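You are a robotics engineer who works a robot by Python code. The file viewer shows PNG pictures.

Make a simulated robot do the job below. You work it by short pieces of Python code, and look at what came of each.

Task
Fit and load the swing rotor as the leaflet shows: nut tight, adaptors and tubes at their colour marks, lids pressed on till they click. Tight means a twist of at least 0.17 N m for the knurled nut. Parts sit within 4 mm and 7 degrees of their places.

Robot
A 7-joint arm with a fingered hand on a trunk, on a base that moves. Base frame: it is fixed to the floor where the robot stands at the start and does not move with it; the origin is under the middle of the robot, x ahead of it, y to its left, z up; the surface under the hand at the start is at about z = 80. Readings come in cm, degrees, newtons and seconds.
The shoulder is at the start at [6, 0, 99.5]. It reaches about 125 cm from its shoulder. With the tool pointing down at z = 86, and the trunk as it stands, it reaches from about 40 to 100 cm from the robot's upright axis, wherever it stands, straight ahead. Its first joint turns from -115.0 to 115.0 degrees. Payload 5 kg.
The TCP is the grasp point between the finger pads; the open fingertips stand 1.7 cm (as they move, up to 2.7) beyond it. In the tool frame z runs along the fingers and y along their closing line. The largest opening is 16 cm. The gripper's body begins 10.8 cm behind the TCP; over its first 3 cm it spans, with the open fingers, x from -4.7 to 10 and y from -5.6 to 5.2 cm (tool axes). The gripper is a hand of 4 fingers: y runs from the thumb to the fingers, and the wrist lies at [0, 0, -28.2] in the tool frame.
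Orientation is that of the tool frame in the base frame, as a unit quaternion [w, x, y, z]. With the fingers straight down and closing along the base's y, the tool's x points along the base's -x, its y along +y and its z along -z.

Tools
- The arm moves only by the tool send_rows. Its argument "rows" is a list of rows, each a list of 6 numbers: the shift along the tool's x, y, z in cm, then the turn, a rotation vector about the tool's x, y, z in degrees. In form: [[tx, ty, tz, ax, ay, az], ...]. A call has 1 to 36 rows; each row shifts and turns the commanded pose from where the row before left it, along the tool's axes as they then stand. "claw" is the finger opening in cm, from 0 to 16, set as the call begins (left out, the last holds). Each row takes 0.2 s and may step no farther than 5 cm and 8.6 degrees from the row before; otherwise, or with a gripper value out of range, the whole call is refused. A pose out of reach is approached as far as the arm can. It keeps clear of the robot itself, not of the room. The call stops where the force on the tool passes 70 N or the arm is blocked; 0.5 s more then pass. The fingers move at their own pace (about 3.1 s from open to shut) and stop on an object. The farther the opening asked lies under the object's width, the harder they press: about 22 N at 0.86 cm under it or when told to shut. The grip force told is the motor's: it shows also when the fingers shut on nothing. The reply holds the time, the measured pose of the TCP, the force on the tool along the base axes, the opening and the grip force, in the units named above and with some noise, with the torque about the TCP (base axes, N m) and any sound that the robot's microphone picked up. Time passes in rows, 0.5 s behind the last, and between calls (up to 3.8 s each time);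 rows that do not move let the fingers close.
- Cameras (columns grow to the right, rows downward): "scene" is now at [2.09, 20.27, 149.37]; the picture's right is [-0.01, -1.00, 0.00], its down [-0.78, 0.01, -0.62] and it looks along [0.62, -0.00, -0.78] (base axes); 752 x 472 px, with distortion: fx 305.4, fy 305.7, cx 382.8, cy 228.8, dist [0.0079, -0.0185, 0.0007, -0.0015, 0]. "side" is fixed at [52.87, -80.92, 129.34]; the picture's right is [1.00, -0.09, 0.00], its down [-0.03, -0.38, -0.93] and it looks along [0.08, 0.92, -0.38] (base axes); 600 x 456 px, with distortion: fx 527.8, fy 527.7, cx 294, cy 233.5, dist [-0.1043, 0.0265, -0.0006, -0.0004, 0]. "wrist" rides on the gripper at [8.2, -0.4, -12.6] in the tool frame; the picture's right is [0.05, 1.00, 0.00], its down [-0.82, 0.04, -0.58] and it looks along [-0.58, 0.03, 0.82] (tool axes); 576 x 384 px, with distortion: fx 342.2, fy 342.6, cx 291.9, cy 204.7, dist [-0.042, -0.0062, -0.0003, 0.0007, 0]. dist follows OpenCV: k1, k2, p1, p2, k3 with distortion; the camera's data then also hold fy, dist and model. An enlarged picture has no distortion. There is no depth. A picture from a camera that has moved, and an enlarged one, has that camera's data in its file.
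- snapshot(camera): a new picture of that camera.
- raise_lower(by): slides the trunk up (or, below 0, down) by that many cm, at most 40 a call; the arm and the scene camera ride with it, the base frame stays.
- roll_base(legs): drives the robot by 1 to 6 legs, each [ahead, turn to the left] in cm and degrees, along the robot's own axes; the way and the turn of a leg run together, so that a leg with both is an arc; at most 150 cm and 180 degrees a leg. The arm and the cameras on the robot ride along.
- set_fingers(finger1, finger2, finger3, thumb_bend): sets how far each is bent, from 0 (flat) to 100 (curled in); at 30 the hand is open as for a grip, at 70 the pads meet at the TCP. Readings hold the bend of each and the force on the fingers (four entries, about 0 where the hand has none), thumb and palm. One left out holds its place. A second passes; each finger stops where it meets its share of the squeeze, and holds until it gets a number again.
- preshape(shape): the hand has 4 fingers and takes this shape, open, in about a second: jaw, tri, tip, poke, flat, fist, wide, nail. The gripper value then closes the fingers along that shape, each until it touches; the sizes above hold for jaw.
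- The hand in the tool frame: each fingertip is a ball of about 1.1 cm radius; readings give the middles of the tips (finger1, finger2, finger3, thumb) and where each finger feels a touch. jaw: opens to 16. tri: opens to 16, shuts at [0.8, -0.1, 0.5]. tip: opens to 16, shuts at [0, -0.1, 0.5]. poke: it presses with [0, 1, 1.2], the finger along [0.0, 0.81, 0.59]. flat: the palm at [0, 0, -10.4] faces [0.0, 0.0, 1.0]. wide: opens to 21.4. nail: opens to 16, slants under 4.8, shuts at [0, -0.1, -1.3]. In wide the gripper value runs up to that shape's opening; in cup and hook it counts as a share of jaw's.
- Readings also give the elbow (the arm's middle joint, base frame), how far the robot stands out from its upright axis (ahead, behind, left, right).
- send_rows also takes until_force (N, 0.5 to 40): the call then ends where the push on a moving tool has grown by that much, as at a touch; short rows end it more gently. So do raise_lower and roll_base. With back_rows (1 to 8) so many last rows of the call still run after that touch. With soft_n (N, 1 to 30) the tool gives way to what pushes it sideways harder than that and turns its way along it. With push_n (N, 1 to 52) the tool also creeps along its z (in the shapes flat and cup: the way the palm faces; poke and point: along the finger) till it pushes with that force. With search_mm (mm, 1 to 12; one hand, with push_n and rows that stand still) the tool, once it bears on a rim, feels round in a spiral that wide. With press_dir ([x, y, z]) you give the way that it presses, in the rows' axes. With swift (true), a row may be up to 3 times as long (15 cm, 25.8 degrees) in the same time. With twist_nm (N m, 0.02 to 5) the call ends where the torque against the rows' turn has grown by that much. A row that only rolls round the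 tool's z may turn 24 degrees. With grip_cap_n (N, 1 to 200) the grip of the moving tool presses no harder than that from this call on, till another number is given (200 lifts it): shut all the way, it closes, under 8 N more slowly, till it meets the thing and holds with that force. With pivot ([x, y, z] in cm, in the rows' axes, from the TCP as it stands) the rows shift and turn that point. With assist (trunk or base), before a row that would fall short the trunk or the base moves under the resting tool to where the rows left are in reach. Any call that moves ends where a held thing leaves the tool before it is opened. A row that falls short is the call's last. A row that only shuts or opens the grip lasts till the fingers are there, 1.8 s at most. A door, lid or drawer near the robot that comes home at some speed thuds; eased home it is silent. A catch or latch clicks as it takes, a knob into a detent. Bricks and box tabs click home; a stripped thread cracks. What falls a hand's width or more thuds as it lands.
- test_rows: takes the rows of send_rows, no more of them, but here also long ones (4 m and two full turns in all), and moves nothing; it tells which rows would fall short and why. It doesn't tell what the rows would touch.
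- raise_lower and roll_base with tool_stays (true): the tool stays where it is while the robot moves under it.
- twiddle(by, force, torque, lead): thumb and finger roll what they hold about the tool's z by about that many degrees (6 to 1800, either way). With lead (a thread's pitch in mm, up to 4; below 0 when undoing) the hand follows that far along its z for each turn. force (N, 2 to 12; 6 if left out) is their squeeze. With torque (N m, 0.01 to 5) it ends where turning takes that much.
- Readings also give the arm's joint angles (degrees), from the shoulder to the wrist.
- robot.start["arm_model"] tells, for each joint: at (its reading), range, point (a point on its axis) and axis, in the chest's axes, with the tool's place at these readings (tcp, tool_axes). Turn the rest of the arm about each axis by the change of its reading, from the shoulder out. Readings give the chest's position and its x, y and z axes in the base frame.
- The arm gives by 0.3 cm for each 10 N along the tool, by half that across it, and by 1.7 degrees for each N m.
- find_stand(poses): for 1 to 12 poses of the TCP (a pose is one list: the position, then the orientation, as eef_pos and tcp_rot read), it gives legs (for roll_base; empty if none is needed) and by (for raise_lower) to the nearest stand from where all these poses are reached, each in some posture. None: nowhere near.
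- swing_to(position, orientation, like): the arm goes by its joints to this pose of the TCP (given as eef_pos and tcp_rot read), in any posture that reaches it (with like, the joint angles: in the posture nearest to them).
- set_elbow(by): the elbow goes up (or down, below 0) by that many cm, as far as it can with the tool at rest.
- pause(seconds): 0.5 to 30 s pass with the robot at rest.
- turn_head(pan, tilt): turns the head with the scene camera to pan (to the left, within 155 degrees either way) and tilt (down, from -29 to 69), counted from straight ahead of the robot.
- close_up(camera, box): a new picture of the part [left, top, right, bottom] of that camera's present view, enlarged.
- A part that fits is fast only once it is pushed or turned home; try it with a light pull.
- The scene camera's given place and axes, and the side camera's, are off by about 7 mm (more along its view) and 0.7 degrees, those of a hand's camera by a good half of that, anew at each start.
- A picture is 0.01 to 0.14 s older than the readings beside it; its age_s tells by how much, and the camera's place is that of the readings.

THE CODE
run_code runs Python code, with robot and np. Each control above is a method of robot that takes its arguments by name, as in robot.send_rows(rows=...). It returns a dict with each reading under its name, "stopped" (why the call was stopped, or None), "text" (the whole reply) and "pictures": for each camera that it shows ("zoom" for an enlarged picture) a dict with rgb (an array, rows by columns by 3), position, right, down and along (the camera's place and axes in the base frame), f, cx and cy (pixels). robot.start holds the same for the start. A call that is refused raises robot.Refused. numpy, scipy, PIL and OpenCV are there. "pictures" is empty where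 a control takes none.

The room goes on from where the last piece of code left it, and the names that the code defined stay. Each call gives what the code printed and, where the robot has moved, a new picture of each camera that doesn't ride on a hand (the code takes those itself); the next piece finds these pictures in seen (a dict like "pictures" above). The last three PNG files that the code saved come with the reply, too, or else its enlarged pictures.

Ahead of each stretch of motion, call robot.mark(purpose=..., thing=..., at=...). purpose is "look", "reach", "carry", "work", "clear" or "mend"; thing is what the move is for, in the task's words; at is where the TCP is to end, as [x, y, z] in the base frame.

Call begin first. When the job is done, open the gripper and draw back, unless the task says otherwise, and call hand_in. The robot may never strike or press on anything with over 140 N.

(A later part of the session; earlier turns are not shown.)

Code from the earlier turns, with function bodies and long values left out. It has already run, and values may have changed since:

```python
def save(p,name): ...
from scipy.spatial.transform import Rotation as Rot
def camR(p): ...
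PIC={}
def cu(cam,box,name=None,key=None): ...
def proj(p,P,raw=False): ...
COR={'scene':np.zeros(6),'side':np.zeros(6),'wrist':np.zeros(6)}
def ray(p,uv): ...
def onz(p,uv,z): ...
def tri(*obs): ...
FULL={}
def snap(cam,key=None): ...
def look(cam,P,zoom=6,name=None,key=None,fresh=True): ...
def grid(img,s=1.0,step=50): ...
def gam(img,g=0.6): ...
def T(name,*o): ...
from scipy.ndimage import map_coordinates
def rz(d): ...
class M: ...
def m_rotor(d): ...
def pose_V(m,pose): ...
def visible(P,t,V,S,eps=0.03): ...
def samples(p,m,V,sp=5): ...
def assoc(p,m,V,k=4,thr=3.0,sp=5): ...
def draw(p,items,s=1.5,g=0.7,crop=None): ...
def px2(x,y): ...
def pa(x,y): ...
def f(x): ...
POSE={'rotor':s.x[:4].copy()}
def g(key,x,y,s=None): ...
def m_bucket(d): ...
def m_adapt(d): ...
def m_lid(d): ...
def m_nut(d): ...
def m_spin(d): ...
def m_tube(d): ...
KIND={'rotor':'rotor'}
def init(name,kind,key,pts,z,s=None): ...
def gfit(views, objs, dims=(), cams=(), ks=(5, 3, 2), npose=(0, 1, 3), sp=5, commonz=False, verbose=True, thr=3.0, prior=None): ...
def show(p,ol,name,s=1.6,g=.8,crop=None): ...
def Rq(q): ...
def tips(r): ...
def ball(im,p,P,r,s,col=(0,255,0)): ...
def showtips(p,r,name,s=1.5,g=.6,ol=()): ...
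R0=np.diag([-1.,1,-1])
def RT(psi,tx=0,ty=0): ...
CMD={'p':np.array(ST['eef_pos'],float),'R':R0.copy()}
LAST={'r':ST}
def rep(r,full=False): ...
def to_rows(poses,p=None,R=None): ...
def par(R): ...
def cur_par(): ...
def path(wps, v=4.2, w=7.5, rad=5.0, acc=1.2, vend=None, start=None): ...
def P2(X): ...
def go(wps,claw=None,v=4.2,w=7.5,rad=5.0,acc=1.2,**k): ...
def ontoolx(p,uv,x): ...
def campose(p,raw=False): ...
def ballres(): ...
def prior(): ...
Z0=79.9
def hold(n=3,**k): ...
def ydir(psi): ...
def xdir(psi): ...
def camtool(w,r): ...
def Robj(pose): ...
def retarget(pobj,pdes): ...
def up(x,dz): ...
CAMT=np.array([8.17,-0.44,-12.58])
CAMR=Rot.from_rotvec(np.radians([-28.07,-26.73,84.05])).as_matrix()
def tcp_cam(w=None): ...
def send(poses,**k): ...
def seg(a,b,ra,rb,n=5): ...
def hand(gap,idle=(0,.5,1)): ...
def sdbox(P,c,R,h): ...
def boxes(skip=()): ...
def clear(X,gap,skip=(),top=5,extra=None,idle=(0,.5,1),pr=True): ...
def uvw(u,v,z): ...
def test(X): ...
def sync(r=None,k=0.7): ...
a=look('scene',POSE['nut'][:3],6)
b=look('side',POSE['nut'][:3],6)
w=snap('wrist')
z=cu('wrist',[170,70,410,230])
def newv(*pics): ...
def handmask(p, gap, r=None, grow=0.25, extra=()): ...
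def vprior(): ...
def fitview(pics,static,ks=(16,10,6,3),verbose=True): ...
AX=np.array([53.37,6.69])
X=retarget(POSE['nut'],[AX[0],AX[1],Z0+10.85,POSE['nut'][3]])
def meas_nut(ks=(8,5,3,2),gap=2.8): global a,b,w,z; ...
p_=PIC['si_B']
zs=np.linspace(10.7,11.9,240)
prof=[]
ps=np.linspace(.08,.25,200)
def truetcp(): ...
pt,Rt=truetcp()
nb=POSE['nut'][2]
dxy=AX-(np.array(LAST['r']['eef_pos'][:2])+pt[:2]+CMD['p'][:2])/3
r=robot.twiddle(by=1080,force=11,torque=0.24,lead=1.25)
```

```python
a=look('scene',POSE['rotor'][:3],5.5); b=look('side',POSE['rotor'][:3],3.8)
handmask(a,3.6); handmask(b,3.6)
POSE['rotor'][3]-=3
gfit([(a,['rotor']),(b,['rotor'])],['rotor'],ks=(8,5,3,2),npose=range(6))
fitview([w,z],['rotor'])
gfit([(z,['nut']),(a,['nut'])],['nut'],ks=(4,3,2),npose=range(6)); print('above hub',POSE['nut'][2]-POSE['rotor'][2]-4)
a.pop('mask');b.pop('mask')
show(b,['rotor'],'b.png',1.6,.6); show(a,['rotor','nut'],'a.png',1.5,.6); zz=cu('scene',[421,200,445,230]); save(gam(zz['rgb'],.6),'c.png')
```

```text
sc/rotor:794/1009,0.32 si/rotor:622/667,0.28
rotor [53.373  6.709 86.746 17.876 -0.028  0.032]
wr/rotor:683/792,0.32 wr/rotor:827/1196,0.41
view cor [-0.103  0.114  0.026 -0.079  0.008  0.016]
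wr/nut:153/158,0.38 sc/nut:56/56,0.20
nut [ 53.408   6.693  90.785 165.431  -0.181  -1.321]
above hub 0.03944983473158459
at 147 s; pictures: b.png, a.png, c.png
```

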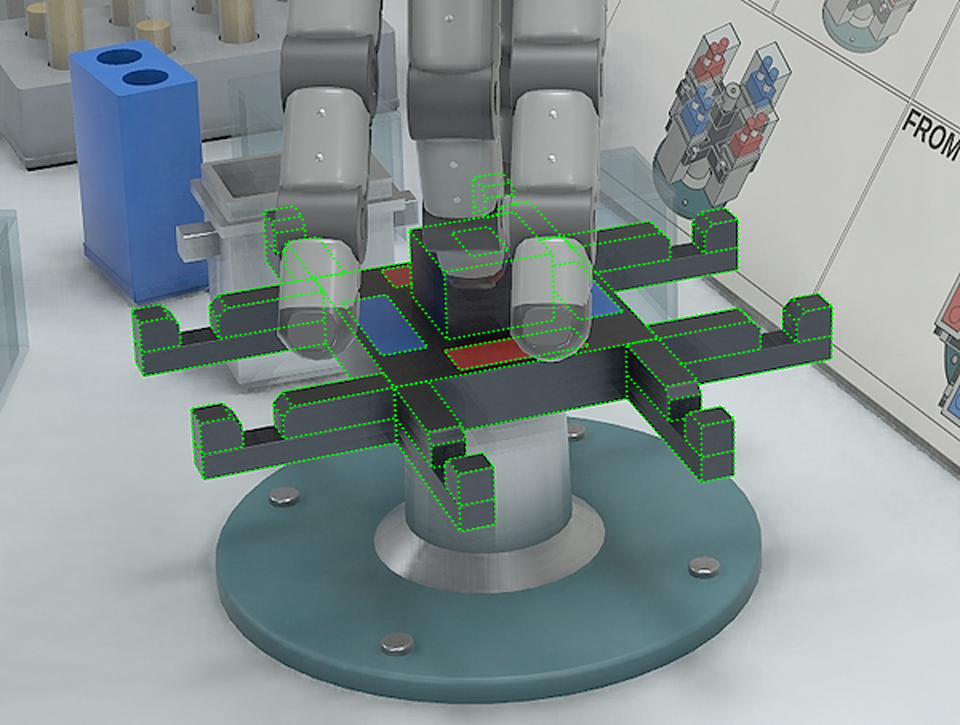

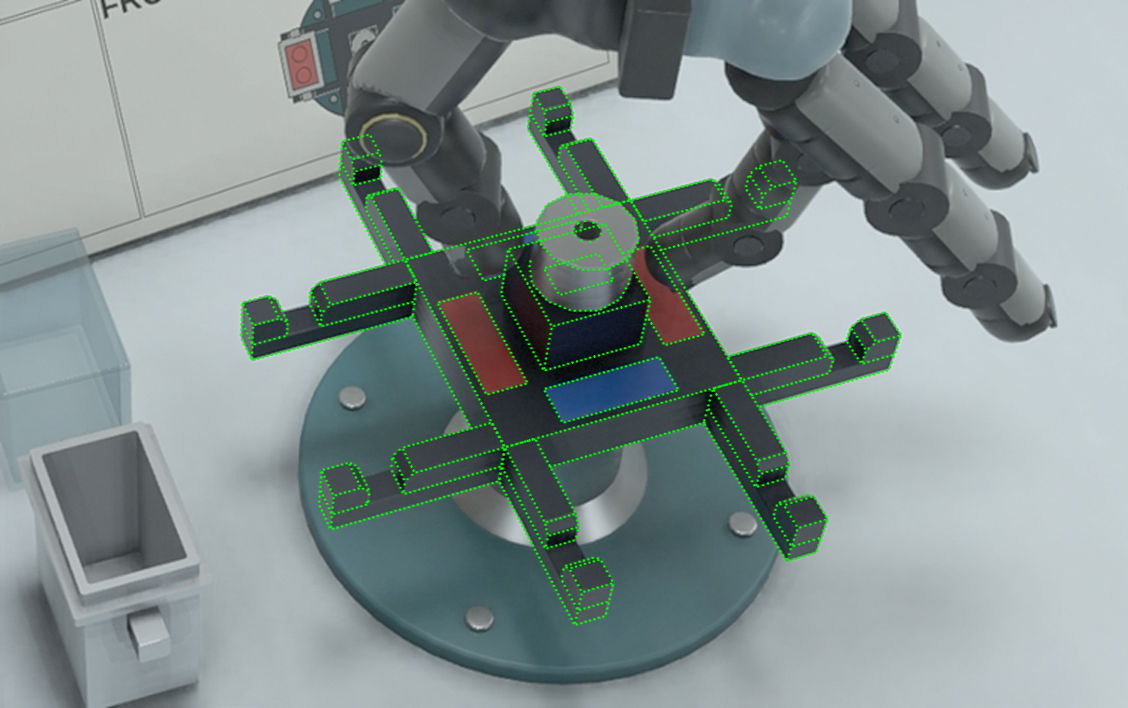

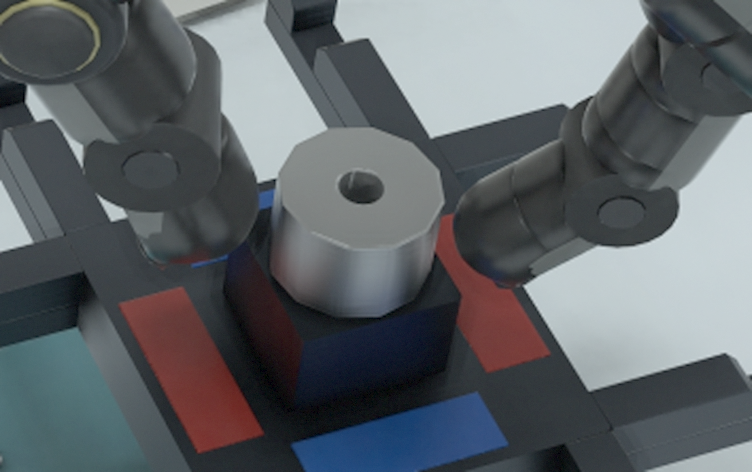

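```python
pt,Rt=truetcp(); pr=par(Rq(LAST['r']['tcp_rot'])); print(pt,par(Rt),pr)
psi=pr[0] if pr[0]<0 else pr[0]-360
CMD['p']=(pt+np.array(LAST['r']['eef_pos']))/2; CMD['R']=RT(psi); CMD['psi']=psi
r=hold(2,claw=0,grip_cap_n=14); print(r['fingertips'])
r=robot.send_rows(rows=[[0,0,0,0,0,1.5]]*16,twist_nm=0.23); rep(r); print(par(Rq(r['tcp_rot'])))
```

```text
[53.474  6.663 92.475] [173.302  -0.605   0.44 ] [173.233  -0.545   0.492]
t 148.9 pos [53.57, 6.57, 92.47] dcmd [ 0.05 -0.06 -0.03] drot [-0.6 -0.5  0.1] F [-0.2, -0.3, 1.1] T [-0.01, -0.02, 0.05] gap 2.65 grip 14.0 ff [0.0, 13.1, 0.1, 0.0, 12.2, 0.1] stop None
   > mean force: [0.03, -0.36, 0.22]
   > touch: [-, [-0.14, 1.44, 0.61], -, [0.1, -1.61, 0.42]]
   > joints allow a turn about the tool's z of: [70.0, -280.0]
[[3.08, 10.71, -0.2], [-0.03, 2.28, 0.63], [-3.07, 10.7, -0.19], [0.09, -2.62, 0.36]]
t 150.3 pos [53.62, 6.56, 92.49] dcmd [ 0.1  -0.07 -0.01] drot [-0.7 -0.5 -3.8] F [0.2, -0.5, -0.1] T [-0.05, -0.06, 0.2] gap 2.64 grip 14.0 ff [0.0, 13.7, 0.0, 0.0, 12.1, 0.1] stop stopped in row 4: the torque grew by the amount asked; the commanded pose is now the measured one
   > touch: [-, [-0.23, 1.65, 0.95], -, [0.03, -1.64, 0.42]]
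   > joints allow a turn about the tool's z of: [60.0, -290.0]
   > stopped in row 4: the torque grew by the amount asked; the commanded pose is now the measured one
[169.445  -0.632   0.634]
at 150 s; pictures: scene, side
```

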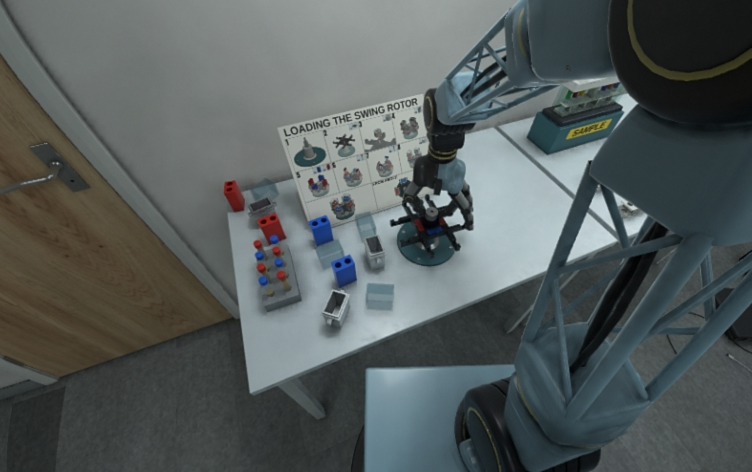

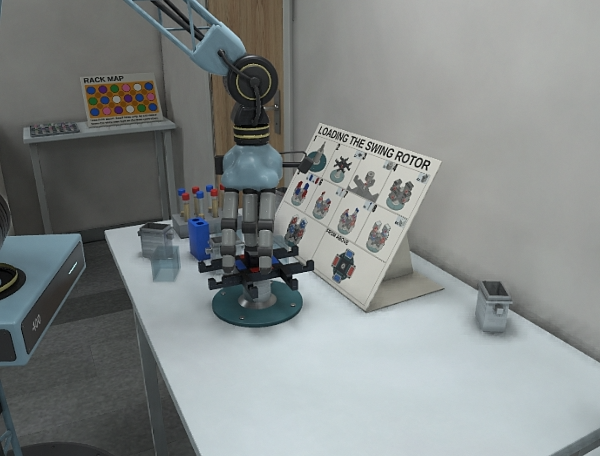

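```python
psi=-190.55; CMD['p']=np.array([53.55,6.6,92.48]); CMD['R']=RT(psi,-0.6,0.6); CMD['psi']=psi
w=snap('wrist'); z=cu('wrist',[170,70,410,230]); a=look('scene',POSE['nut'][:3],6)
for p_ in(w,z): handmask(p_,2.8)
gfit([(a,['rotor'])],['rotor'],ks=(4,2),npose=(3,))
fitview([w,z],['rotor']); z.pop('mask')
gfit([(z,['nut']),(a,['nut'])],['nut'],ks=(6,3,2),npose=(0,1,2,3)); show(z,['nut'],'c.png',1.8,.6)
def slot(k):
    ro=POSE['rotor']; an=ro[3]+90*k; return np.r_[ro[:2]+8.035*rz(an)[:2,0],ro[2]+0.8-4.65,an+90]
for k in range(4): print(k,slot(k))
# clearance of the pinch along the bucket's long axis, at pick and at each slot
for o in ['K1','K2','K3','K4']:
    for ps in (POSE[o][3]-90,POSE[o][3]+90):
        print(o,round(ps),end=' '); clear([*POSE[o][:2],Z0+7.95,ps],7.4,skip=[o],top=3)
for k in range(4):
    s=slot(k)
    for ps in (s[3]-90,s[3]+90):
        print(k,round(ps),end=' '); clear([*s[:2],s[2]+7.95,ps],7.4,top=3)
```

```text
sc/rotor:939/1303,0.39
rotor [53.373  6.709 86.746 17.928 -0.028  0.032]
wr/rotor:650/768,0.30 wr/rotor:690/808,0.35
view cor [-0.042  0.056  0.065 -0.08   0.062 -0.001]
wr/nut:153/157,0.46 sc/nut:60/60,0.25
nut [ 53.411   6.685  90.785 165.186  -0.181  -1.321]
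0 [ 61.018   9.182  82.896 107.928]
1 [ 50.9    14.354  82.896 197.928]
2 [ 45.728   4.235  82.896 287.928]
3 [ 55.846  -0.936  82.896 377.928]
K1 -10 [(-0.75, 'wall', 'idle', 0), (5.95, 'table', 'fnail', 0), (7.08, 'foot', 'idle', 0)]
K1 170 [(-0.44, 'wall', 'cam', 0), (5.95, 'table', 'fnail', 0), (7.58, 'leaflet', 'palm', 0)]
K2 -108 [(-2.1, 'AB2', 'idle', 0), (1.76, 'K3', 'idle', 0), (1.99, 'L1', 'idle', 0)]
K2 72 [(1.44, 'AB2', 'th', 0), (4.47, 'L1', 'ttip', 0), (5.95, 'table', 'fnail', 0)]
K3 -73 [(0.95, 'L2', 'idle', 0), (3.14, 'rotor', 'idle', 0), (4.49, 'L1', 'ttip', 0)]
K3 107 [(0.93, 'L1', 'idle', 0), (1.1, 'L2', 'tnail', 0), (3.77, 'AB2', 'idle', 0)]
K4 -147 [(0.22, 'leaflet', 'idle', 0), (4.9, 'L4', 'idle', 0), (4.9, 'prop', 'idle', 0)]
K4 33 [(2.88, 'leaflet', 'th', 0), (4.68, 'AR1', 'idle', 0), (5.23, 'AR2', 'idle', 0)]
0 18 [(0.7, 'rotor', 'ftip', 0), (5.0, 'K3', 'idle', 0), (5.06, 'L2', 'idle', 0)]
0 198 [(0.7, 'rotor', 'ftip', 0), (5.92, 'nut', 'idle', 0), (7.38, 'spin', 'idle', 0)]
1 108 [(0.69, 'rotor', 'ftip', 0), (5.69, 'K3', 'idle', 0), (5.94, 'L1', 'idle', 0)]
1 288 [(0.7, 'rotor', 'ftip', 0), (4.36, 'L2', 'idle', 0), (5.76, 'K3', 'ttip', 0)]
2 198 [(0.69, 'rotor', 'ftip', 0), (6.27, 'nut', 'ftip', 0), (7.37, 'spin', 'idle', 0)]
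2 378 [(0.69, 'rotor', 'ftip', 0), (4.07, 'K3', 'idle', 0), (5.95, 'nut', 'idle', 0)]
3 288 [(0.69, 'rotor', 'ftip', 0), (6.23, 'nut', 'ftip', 0), (7.37, 'spin', 'idle', 0)]
3 468 [(0.69, 'rotor', 'ftip', 0), (5.93, 'nut', 'idle', 0), (7.39, 'spin', 'idle', 0)]
at 150 s; pictures: c.png
```

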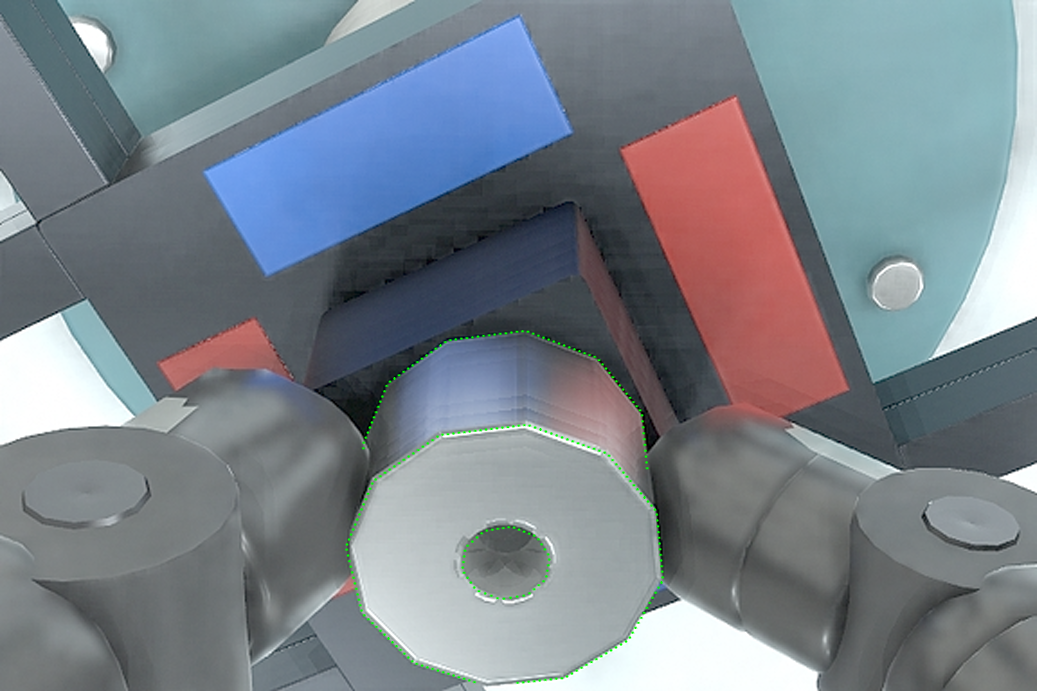

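```python
def gp(o,psi,h,ty=0,tx=0,dy=0.05):
    # TCP pose that puts the middle between the tips over the part's axis; h = TCP height over its bottom for an upright hand
    R=RT(psi,tx,ty); c=np.r_[POSE[o][:2],POSE[o][2]+h-0.51]; return np.r_[c-R@np.array([0,-dy,0.51]),psi,tx,ty]
psi=POSE['K1'][3]+90-360
for ty in(-8,0,6,9): print(ty,end=' '); clear(gp('K1',psi,7.85,ty),7.4,skip=['K1'],top=4)
G=gp('K1',psi,7.85,8); p=CMD['p']
wps=[[p[0],p[1],97.5,psi,0,0],[*uvw(66,-34,99),psi,0,4],[*uvw(83,-40,97),psi,0,8],up(G,3)]
X=path(wps,rad=8); clear(X[2:],7.4); test(np.r_[X,[G]])
```

```text
-8 [(-1.98, 'wall', 'cam', 0), (5.79, 'table', 'idle', 0), (9.24, 'leaflet', 'palm', 0), (10.33, 'foot', 'tnail', 0)]
0 [(-0.41, 'wall', 'cam', 0), (5.86, 'table', 'fnail', 0), (7.63, 'leaflet', 'palm', 0), (10.4, 'foot', 'tnail', 0)]
6 [(0.86, 'wall', 'cam', 0), (5.86, 'table', 'fnail', 0), (6.54, 'leaflet', 'palm', 0), (10.46, 'foot', 'tnail', 0)]
9 [(1.52, 'wall', 'cam', 0), (5.74, 'table', 'idle', 0), (6.04, 'leaflet', 'palm', 0), (10.5, 'foot', 'tnail', 0)]
[(1.3, 'wall', 'cam', 14), (2.47, 'K1', 'ftip', 14), (3.35, 'nut', 'ttip', 0), (4.13, 'leaflet', 'th', 8), (4.6, 'spin', 'ttip', 0)]
every row is in reach
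fingertips at the last pose, as now bent (base frame): [[95.2, -15.2, 87.7], [93.5, -7.6, 87.2], [89.3, -14.2, 87.0], [94.3, -2.8, 87.4]]
at 150 s; pictures: scene, side
```

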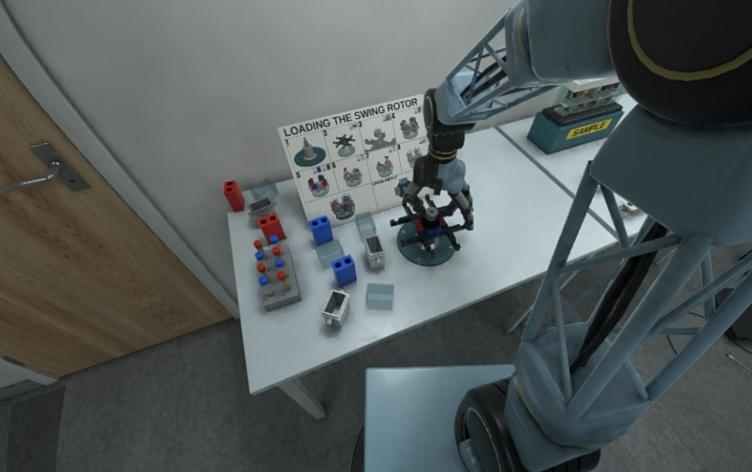

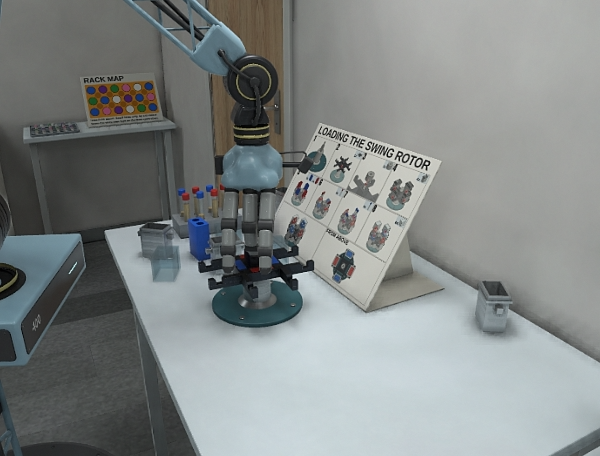

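```python
robot.mark(purpose='clear',thing='knurled nut',at=[p[0],p[1],97])
r=hold(1,claw=4.2)
robot.mark(purpose='reach',thing='bucket',at=G[:3].tolist())
r=go(wps,rad=8,claw=7.4); print(r['fingertips'])
def locate(static,gap,name='c.png',box=(120,20,460,247),ks=(14,8,5,3)):
    global w,z
    w=snap('wrist'); z=cu('wrist',list(box))
    for p_ in(w,z): handmask(p_,gap)
    fitview([w,z],static,ks=ks); pt,Rt=truetcp(); print('true',pt,'cmd',CMD['p'],'read',LAST['r']['eef_pos'],'rot err',par(Rt)-par(CMD['R']))
    CMD['p']=pt.copy()
    if name: show(z,static,name,1.6,.65)
    return pt
locate(['K1'],7.4)
```

```text
t 152.0 pos [53.47, 6.44, 92.36] dcmd [-0.08 -0.16 -0.12] drot [ 0.1 -0.  -0.6] F [1.1, -0.5, 0.5] T [0.04, 0.03, 0.01] gap 4.22 grip 0.0 ff [0.1, 0.0, 0.1, 0.0, 0.0, 0.0] stop None
   > mean force: [-0.28, -0.16, 0.17]
   > joints allow a turn about the tool's z of: [60.0, -290.0]
t 155.8 pos [93.72, -5.56, 90.84] dcmd [-0.13 -0.42  0.09] drot [-0.2  0.2 -0.1] F [-0.3, 0.1, 0.1] T [0.0, 0.01, 0.0] gap 7.33 grip 0.1 ff [0.0, 0.1, 0.0, 0.0, 0.0, 0.1] stop None
   > joints allow a turn about the tool's z of: [90.0, -290.0]
[[3.01, 12.34, -1.38], [0.06, 4.75, 0.62], [-3.0, 12.34, -1.4], [0.01, -4.9, 0.33]]
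wr/K1:283/298,0.36 wr/K1:483/498,0.31
view cor [-0.036  0.151 -0.03   0.322  0.001 -0.018]
true [93.938 -5.476 90.767] cmd [93.853 -5.135 90.751] read [93.72, -5.56, 90.84] rot err [-0.152 -0.219  0.058]
at 156 s; pictures: scene, side, c.png
```

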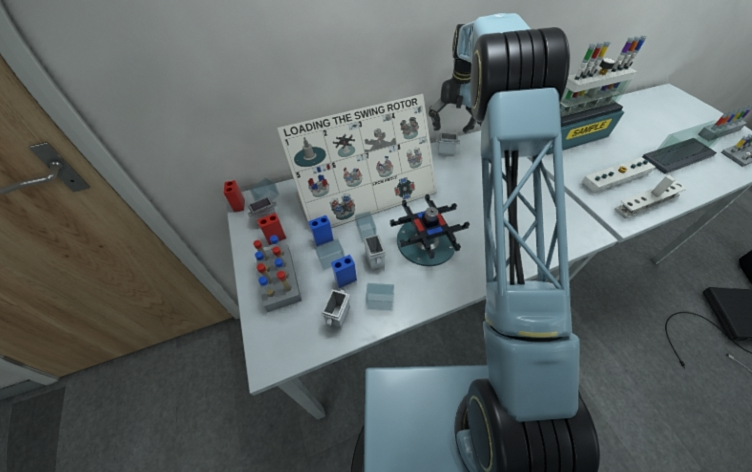

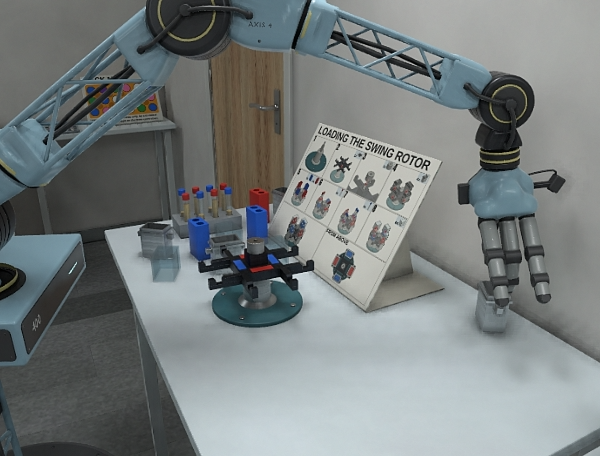

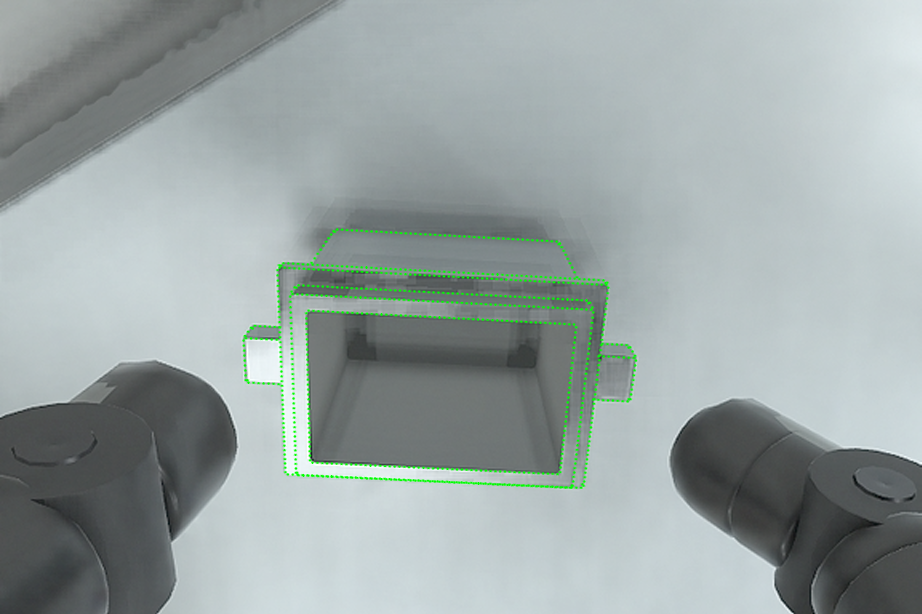

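```python
r=go([G],v=1.2,acc=.5)
r=hold(1,claw=0,grip_cap_n=6); print(r['fingertips'])
w=snap('wrist'); z=cu('wrist',[120,60,460,287]); showtips(z,r,'c.png',1.8,ol=['K1'])
b=look('side',G[:3],6); showtips(b,r,'b.png',1.5,ol=['K1'])
```

```text
t 157.2 pos [93.76, -4.92, 87.8] dcmd [-0.09  0.22  0.05] drot [-0.2  0.2 -0.1] F [0.3, 1.0, -0.7] T [0.01, -0.03, -0.01] gap 7.33 grip 0.2 ff [0.1, 0.0, 0.0, 0.0, 0.0, 0.1] stop None
   > joints allow a turn about the tool's z of: [90.0, -290.0]
t 158.7 pos [93.71, -5.12, 87.79] dcmd [-0.14  0.02  0.04] drot [-0.2  0.2 -0.1] F [0.6, -0.3, 1.1] T [-0.02, 0.04, -0.01] gap 5.53 grip 4.7 ff [0.1, 4.3, 0.0, 0.0, 3.7, 0.1] stop None
   > mean force: [0.23, -0.32, 0.39]
   > touch: [-, [0.02, 3.01, 0.88], -, [-0.12, -3.02, 0.73]]
   > joints allow a turn about the tool's z of: [90.0, -290.0]
[[2.99, 11.28, -0.46], [-0.02, 3.77, 0.67], [-3.02, 11.58, -0.8], [0.03, -3.96, 0.4]]
at 159 s; pictures: scene, side, c.png, b.png
```

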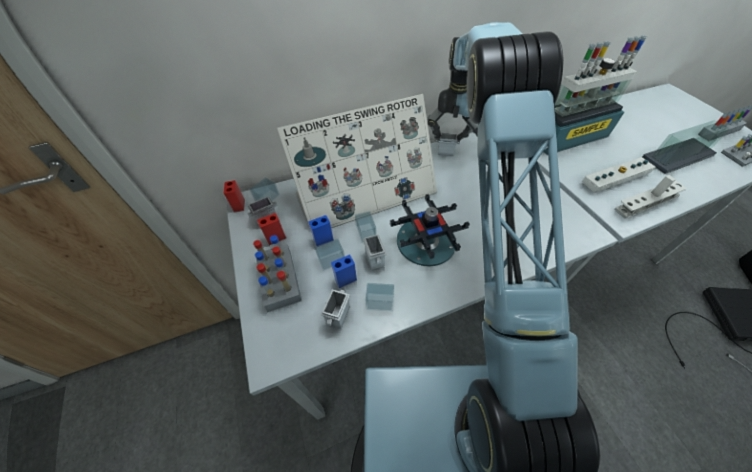

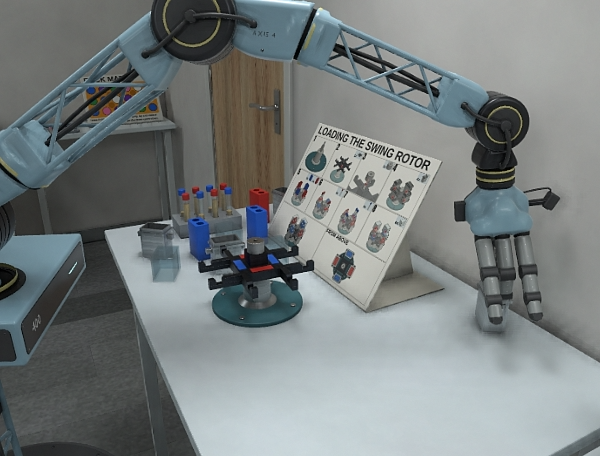

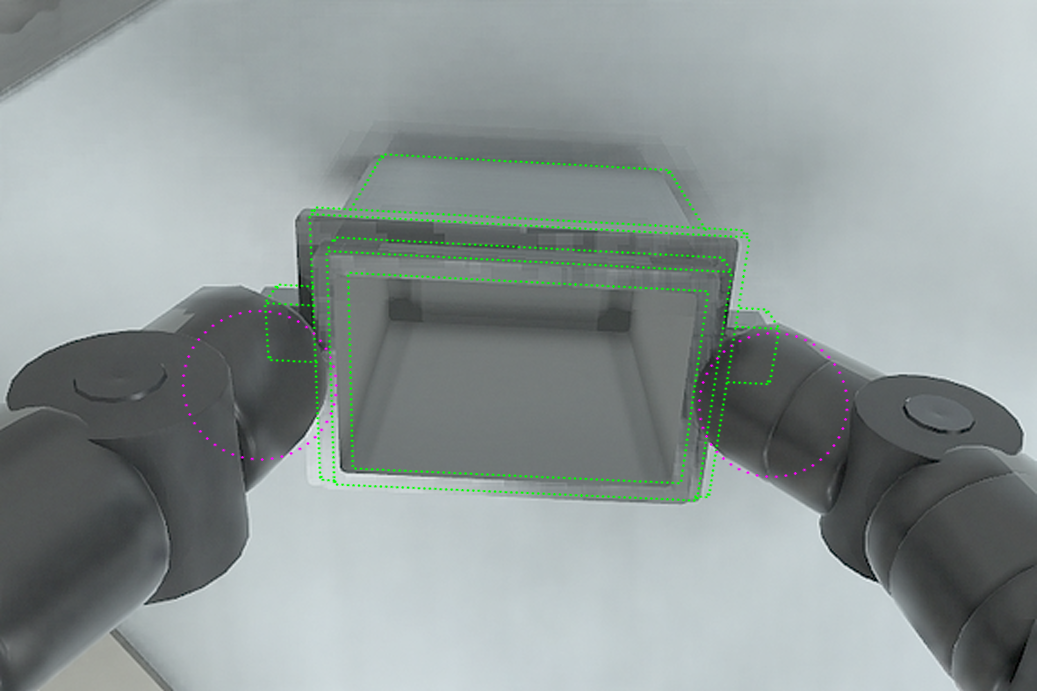

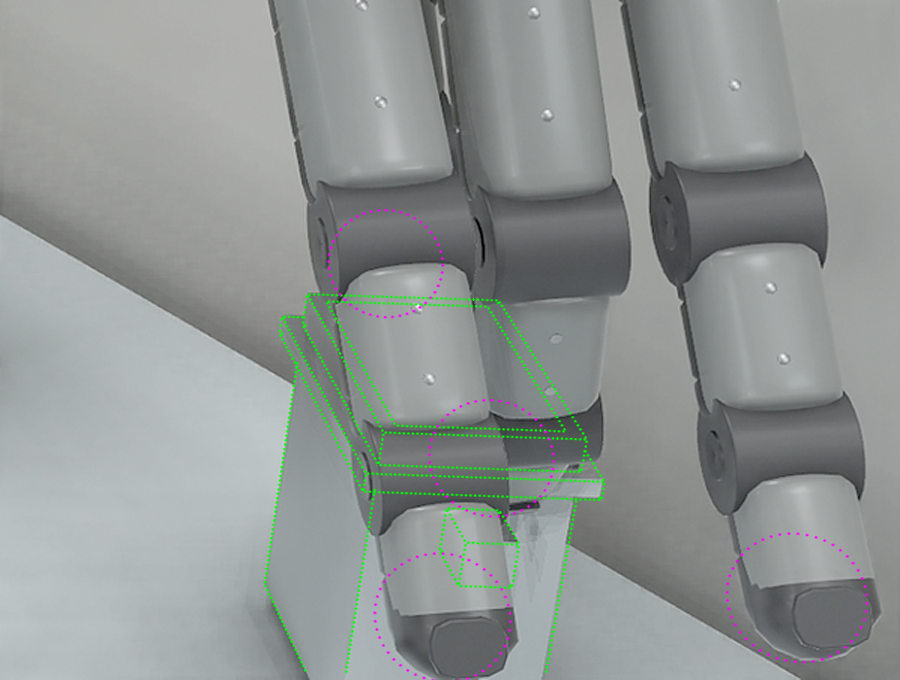

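```python
def inhand(o):
    R=CMD['R']; return R.T@(POSE[o][:3]-CMD['p']), R.T@Robj(POSE[o])
def pose_of(t,R):
    a=par(R@R0); zz=R[:,2]; ax=np.cross([0,0,1.],zz); rv=np.degrees(ax*np.arcsin(min(1,np.linalg.norm(ax)))/max(np.linalg.norm(ax),1e-9))
    Y=Rot.from_rotvec(np.radians(rv)).as_matrix().T@R; return np.r_[t,np.degrees(np.arctan2(Y[1,0],Y[0,0])),rv[:2]]
def follow(o,H): POSE[o]=pose_of(CMD['p']+CMD['R']@H[0],CMD['R']@H[1])
def tool_for(H,pdes,psi_near):
    # tool pose that puts the held part (symmetric by 180 degrees) at pdes
    best=None
    for k in(0,180):
        q=np.r_[pdes[:3],pdes[3]+k,np.r_[pdes,0,0][4:6]]; R=Robj(q)@H[1].T; a=par(R); a[0]+=360*np.round((psi_near-a[0])/360)
        if best is None or abs(a[0]-psi_near)<abs(best[3]-psi_near): best=np.r_[q[:3]-R@H[0],a]
    return best
def heldsph(H,kind):
    hl,hw,hh={'bucket':(3.4,2.2,7.2),'adapt':(2.55,1.55,8.4),'lid':(3.28,2.29,5.37),'tube':(.9,.9,10.3)}[kind]; r=min(hw,1.0)
    P=np.array([(x*(hl-r),y*(hw-r),z) for x in(-1,0,1) for y in(-1,1) for z in np.linspace(r,hh-r,4)])
    return np.c_[P@H[1].T+H[0],np.full(len(P),r)]
H=inhand('K1'); S3=slot(3); Xs=tool_for(H,S3,-72); print(Xs)
robot.mark(purpose='carry',thing='bucket',at=Xs[:3].tolist())
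r=go([up(G,2.0)+[-.3,0,0,0,0,0]],v=1.2,acc=.5,claw=0,grip_cap_n=7); print(r['fingertips'])
wps=[[*uvw(83,-39,Z0+15),-180,0,8],[*uvw(62,-31,Z0+19.5),-100,0,8],up(Xs,8.2),up(Xs,6.3)]
X=path(wps,w=8.3,rad=6); clear(X,5.6,skip=['K1'],extra=heldsph(H,'bucket'))
w=snap('wrist'); z=cu('wrist',[120,60,460,287]); follow('K1',H); showtips(z,r,'c.png',1.8,ol=['K1'])
```

```text
[ 55.916  -0.988  90.741 -72.072   0.      8.   ]
t 159.9 pos [93.61, -5.0, 89.18] dcmd [-0.01 -0.05  0.02] drot [-0.2  0.2 -0.1] F [0.1, 0.7, -0.4] T [0.02, -0.03, -0.01] gap 3.43 grip 0.1 ff [0.0, 0.1, 0.0, 0.0, 0.1, 0.1] stop stopped in row 4: the held thing left the tool; the commanded pose is now the measured one
   > joints allow a turn about the tool's z of: [90.0, -290.0]
   > stopped in row 4: the held thing left the tool; the commanded pose is now the measured one
[[3.09, 11.98, -1.04], [0.03, 2.64, 0.57], [-3.03, 12.36, -1.43], [0.0, -2.98, 0.35]]
[(0.78, 'rotor', 'held', 18), (1.68, 'wall', 'cam', 0), (2.12, 'table', 'held', 0), (3.55, 'leaflet', 'th', 4), (3.75, 'nut', 'held', 17)]
at 160 s; pictures: scene, side, c.png
```

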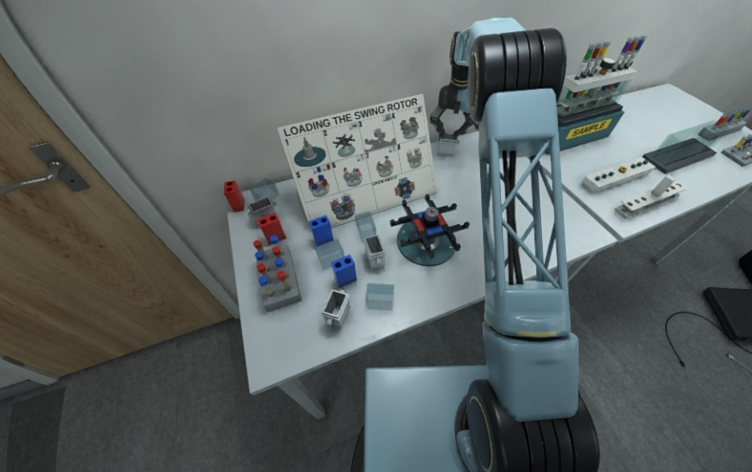

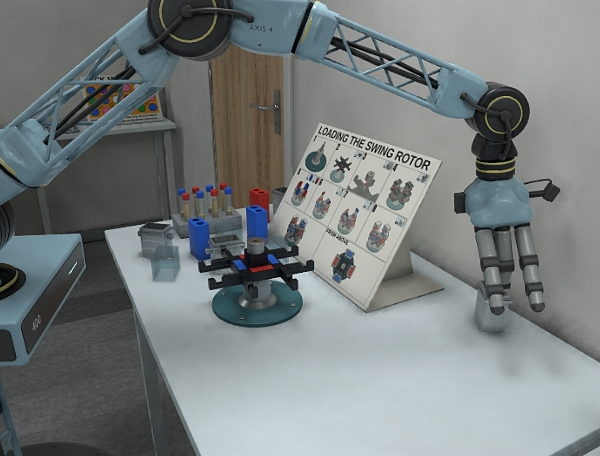

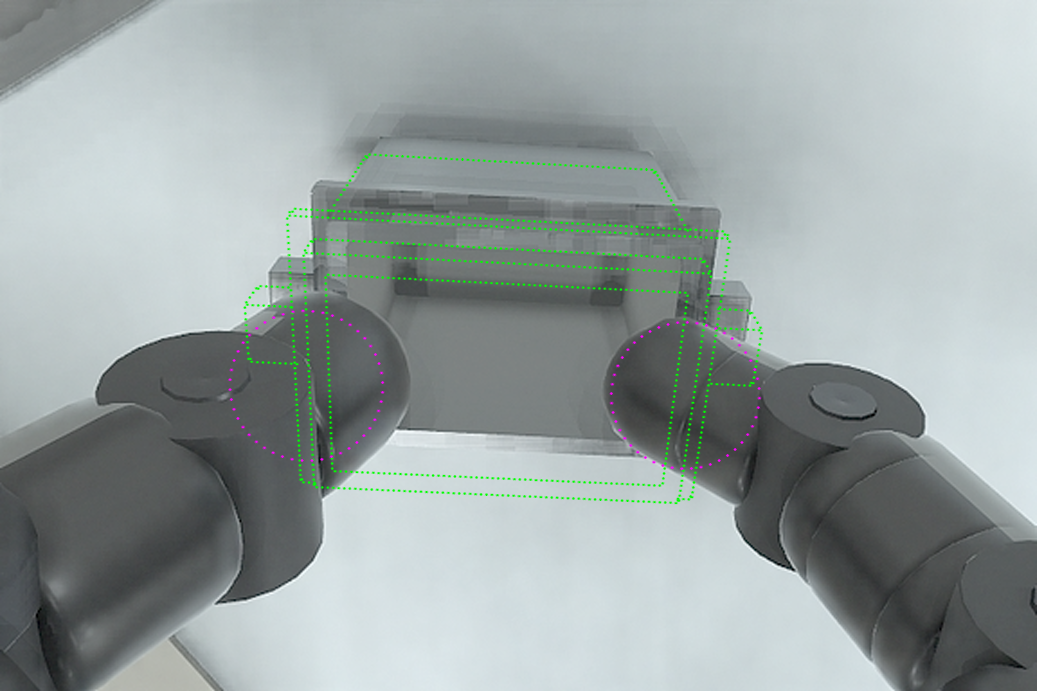

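```python
POSE['K1']=np.array([93.931,-5.098,Z0,80.45])
b=look('side',[93.9,-5.1,84],6); handmask(b,3.5); a=look('scene',[93.9,-5.1,84],6); handmask(a,3.5)
gfit([(a,['K1']),(b,['K1'])],['K1'],ks=(6,3,2)); show(b,['K1'],'b.png',1.5)
psi=POSE['K1'][3]+90-360
for ty in(8,15,22): 
    print(ty,end=' '); clear(gp('K1',psi,5.56,ty),9.6,skip=['K1'],top=4)
    s=slot(3); POSE['tmp']=s; KIND['tmp']='x'; print('  slot',end=' '); clear(gp('tmp',-72.07,5.56,ty),8.2,top=3); clear(gp('tmp',-72.07,5.56,ty),8.2,top=3,idle=(0,)); POSE.pop('tmp')
```

```text
sc/K1:205/248,0.26 si/K1:180/206,0.49
K1 [93.868 -4.971 79.9   80.024]
8 [(1.34, 'wall', 'cam', 0), (3.49, 'table', 'idle', 0), (6.34, 'leaflet', 'palm', 0), (8.43, 'foot', 'ttip', 0)]
  slot [(-0.2, 'rotor', 'idle', 0), (5.83, 'spin', 'tnail', 0), (6.05, 'nut', 'idle', 0)]
[(-0.07, 'rotor', 'ttip', 0), (5.83, 'spin', 'tnail', 0), (6.57, 'table', 'fnail', 0)]
15 [(2.92, 'wall', 'cam', 0), (3.13, 'table', 'idle', 0), (5.15, 'leaflet', 'palm', 0), (8.42, 'foot', 'ttip', 0)]
  slot [(-0.11, 'rotor', 'idle', 0), (5.85, 'spin', 'tnail', 0), (6.13, 'table', 'idle', 0)]
[(-0.07, 'rotor', 'ttip', 0), (5.85, 'spin', 'tnail', 0), (6.56, 'leaflet', 'idle', 0)]
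22 [(2.79, 'table', 'idle', 0), (4.1, 'leaflet', 'palm', 0), (4.56, 'wall', 'cam', 0), (8.42, 'foot', 'ttip', 0)]
  slot [(-0.07, 'rotor', 'ttip', 0), (5.78, 'table', 'idle', 0), (5.88, 'spin', 'tnail', 0)]
[(-0.07, 'rotor', 'ttip', 0), (5.88, 'spin', 'tnail', 0), (6.36, 'leaflet', 'idle', 0)]
at 161 s; pictures: b.png
```

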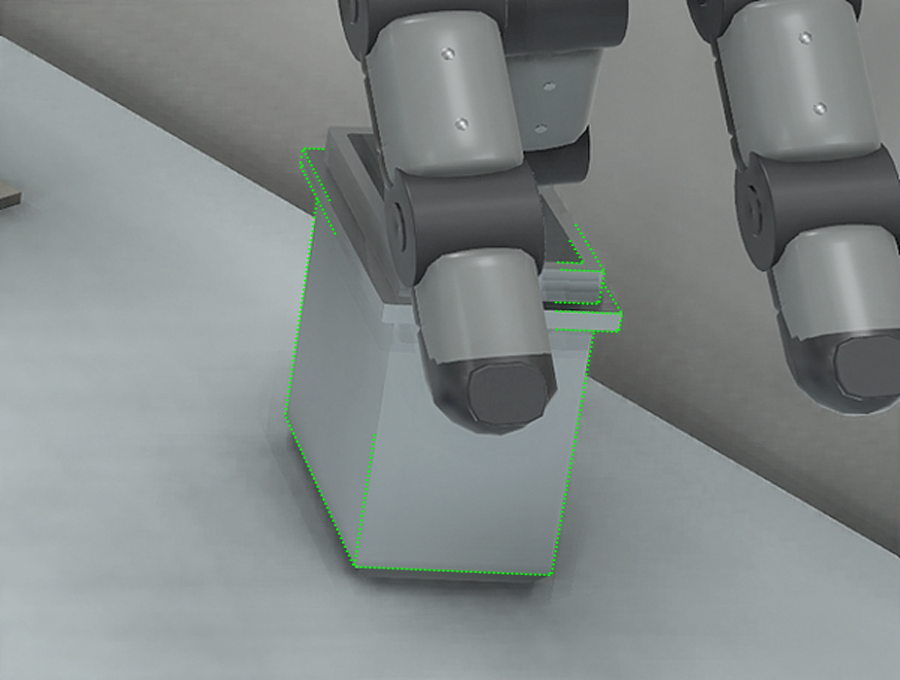

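```python
psi=-189.9; TY=20
G=gp('K1',psi,5.56,TY)
robot.mark(purpose='mend',thing='bucket',at=G[:3].tolist())
Xh=up(G,4.4); Xh[:2]=G[:2]
r=go([Xh],claw=9.7,v=1,w=2.2,acc=.4); print(r['fingertips'])
locate(['K1'],9.7)
r=go([G],v=1.2,acc=.5,until_force=4); print(r['fingertips'])
locate(['K1'],9.7,name='b.png',box=(100,60,480,313),ks=(8,5,3)); print('err',CMD['p']-G[:3])
```

```text
t 163.2 pos [93.56, -4.98, 89.8] dcmd [-0.13  0.01 -0.03] drot [-0.2  0.4 -0. ] F [-0.2, -0.4, 0.2] T [-0.04, -0.01, 0.0] gap 9.54 grip 0.0 ff [0.0, 0.0, 0.1, 0.0, 0.1, 0.1] stop None
   > joints allow a turn about the tool's z of: [100.0, -240.0]
[[3.05, 12.53, -1.51], [0.05, 5.79, 0.75], [-2.99, 12.46, -1.53], [0.0, -5.97, 0.38]]
wr/K1:269/303,0.36 wr/K1:490/509,0.29
view cor [-0.115 -0.028  0.022  0.019 -0.001  0.103]
true [93.716 -5.001 89.703] cmd [93.687 -4.991 89.829] read [93.56, -4.98, 89.8] rot err [-0.191 -0.391 -0.287]
t 165.5 pos [93.65, -4.99, 85.47] dcmd [-0.04  0.    0.04] drot [-0.2  0.4 -0. ] F [-0.7, 0.4, -0.8] T [0.0, 0.01, 0.02] gap 9.55 grip 0.1 ff [0.1, 0.1, 0.0, 0.0, 0.0, 0.0] stop None
   > joints allow a turn about the tool's z of: [100.0, -230.0]
[[3.05, 12.53, -1.51], [0.05, 5.79, 0.75], [-2.99, 12.46, -1.53], [-0.03, -6.07, 0.4]]
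wr/K1:367/400,0.42 wr/K1:577/596,0.28
view cor [-0.113  0.088  0.179  0.358 -0.083  0.26 ]
true [93.684 -5.05  85.477] cmd [93.687 -4.991 85.429] read [93.65, -4.99, 85.47] rot err [-0.375 -0.321 -0.02 ]
err [-0.003 -0.059  0.048]
at 165 s; pictures: scene, side, c.png, b.png
```

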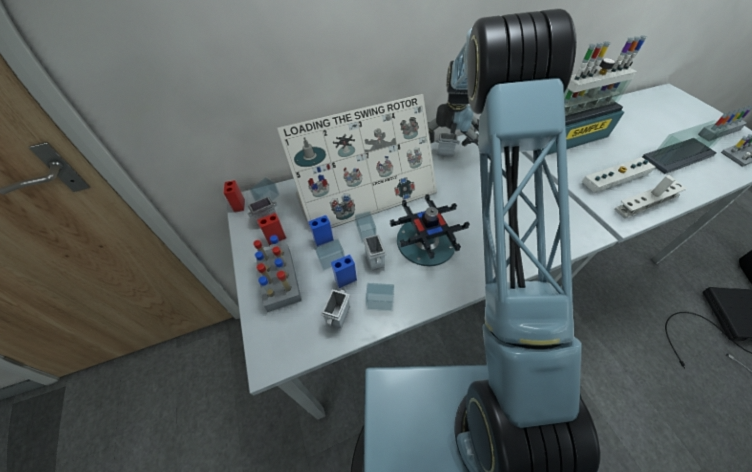

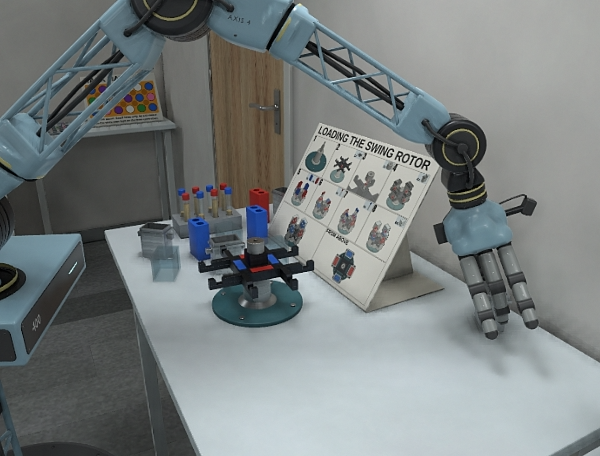

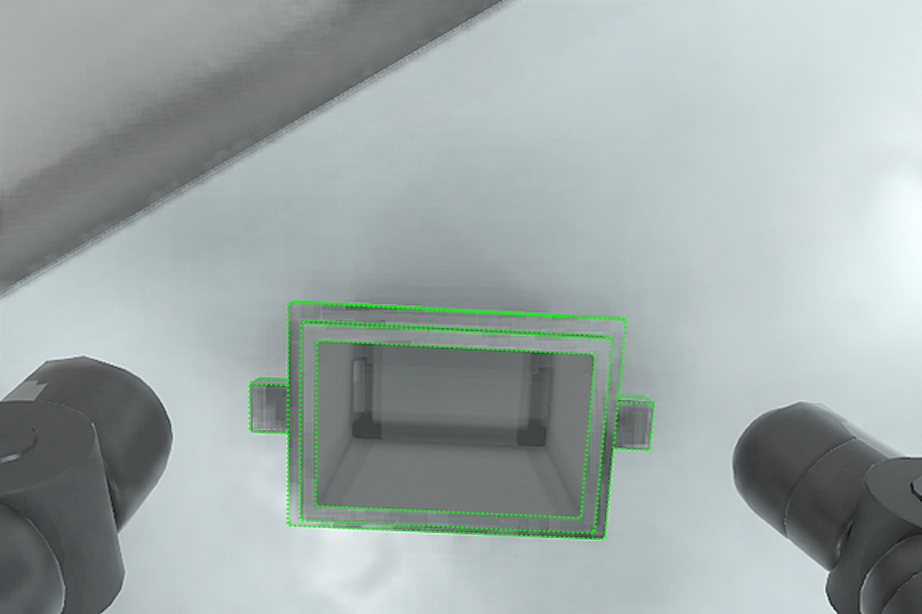

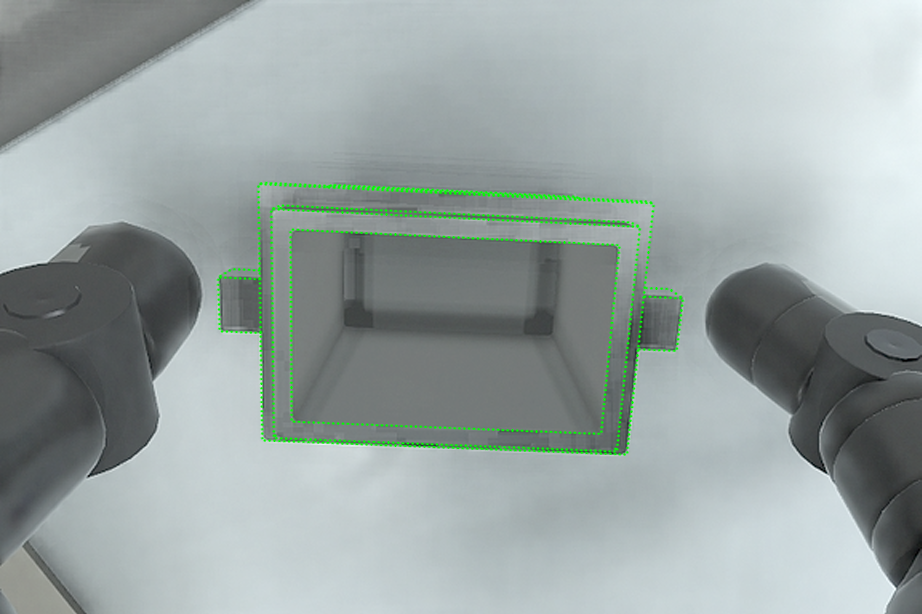

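```python
r=hold(2,claw=7.5,grip_cap_n=8); print(r['fingertips'],r['bend'])
H=inhand('K1'); Xs=tool_for(H,slot(3),-72); print(Xs)
robot.mark(purpose='carry',thing='bucket',at=Xs[:3].tolist())
r=go([up(G,2.0)+[-.3,0,0,0,0,0]],v=1.2,acc=.5); print(r['fingertips'])
w=snap('wrist'); z=cu('wrist',[100,60,480,313]); follow('K1',H); showtips(z,r,'c.png',1.8,ol=['K1'])
wps=[[*uvw(83,-40,Z0+13),-180,0,TY],[*uvw(62,-32,Z0+17.5),-100,0,TY],up(Xs,8.2),up(Xs,6.3)]
X=path(wps,w=8.3,rad=6); clear(X,8.2,skip=['K1'],extra=heldsph(H,'bucket')); test(np.r_[X,[Xs]])
```

```text
t 167.0 pos [93.67, -4.99, 85.43] dcmd [-0.01  0.06 -0.05] drot [-0.2  0.4 -0. ] F [0.2, -0.5, 0.5] T [0.05, 0.01, 0.02] gap 7.91 grip 8.3 ff [0.1, 7.3, 0.0, 0.1, 7.1, 0.0] stop None
   > mean force: [-0.06, -0.08, -0.36]
   > touch: [-, [0.01, 4.05, 0.51], -, [-0.04, -4.37, 0.43]]
   > joints allow a turn about the tool's z of: [100.0, -230.0]
[[3.02, 11.54, -0.79], [0.02, 4.78, 0.59], [-2.94, 11.7, -0.9], [0.01, -5.29, 0.42]] [9.0, 51.0, 9.0, 49.0]
[ 56.002  -1.062  88.473 -71.996   0.     20.   ]
t 168.2 pos [93.31, -5.02, 87.53] dcmd [-0.08 -0.03  0.1 ] drot [-0.2  0.4 -0. ] F [0.2, -0.1, -1.6] T [-0.01, 0.01, -0.01] gap 7.87 grip 8.0 ff [0.0, 7.7, 0.0, 0.1, 7.6, 0.0] stop None
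   > touch: [-, [0.05, 4.11, 0.56], -, [-0.01, -4.3, 0.43]]
   > joints allow a turn about the tool's z of: [100.0, -230.0]
[[3.01, 9.52, 0.39], [0.04, 4.86, 0.64], [-2.96, 9.54, 0.36], [-0.01, -5.33, 0.35]]
[(0.78, 'rotor', 'held', 18), (2.65, 'table', 'held', 0), (3.75, 'leaflet', 'th', 4), (3.75, 'nut', 'held', 17), (4.61, 'wall', 'cam', 0)]
every row is in reach
fingertips at the last pose, as now bent (base frame): [[64.0, 4.8, 89.4], [60.5, 0.8, 88.2], [65.7, -0.6, 87.3], [50.8, -2.4, 88.4]]
at 168 s; pictures: scene, side, c.png
```

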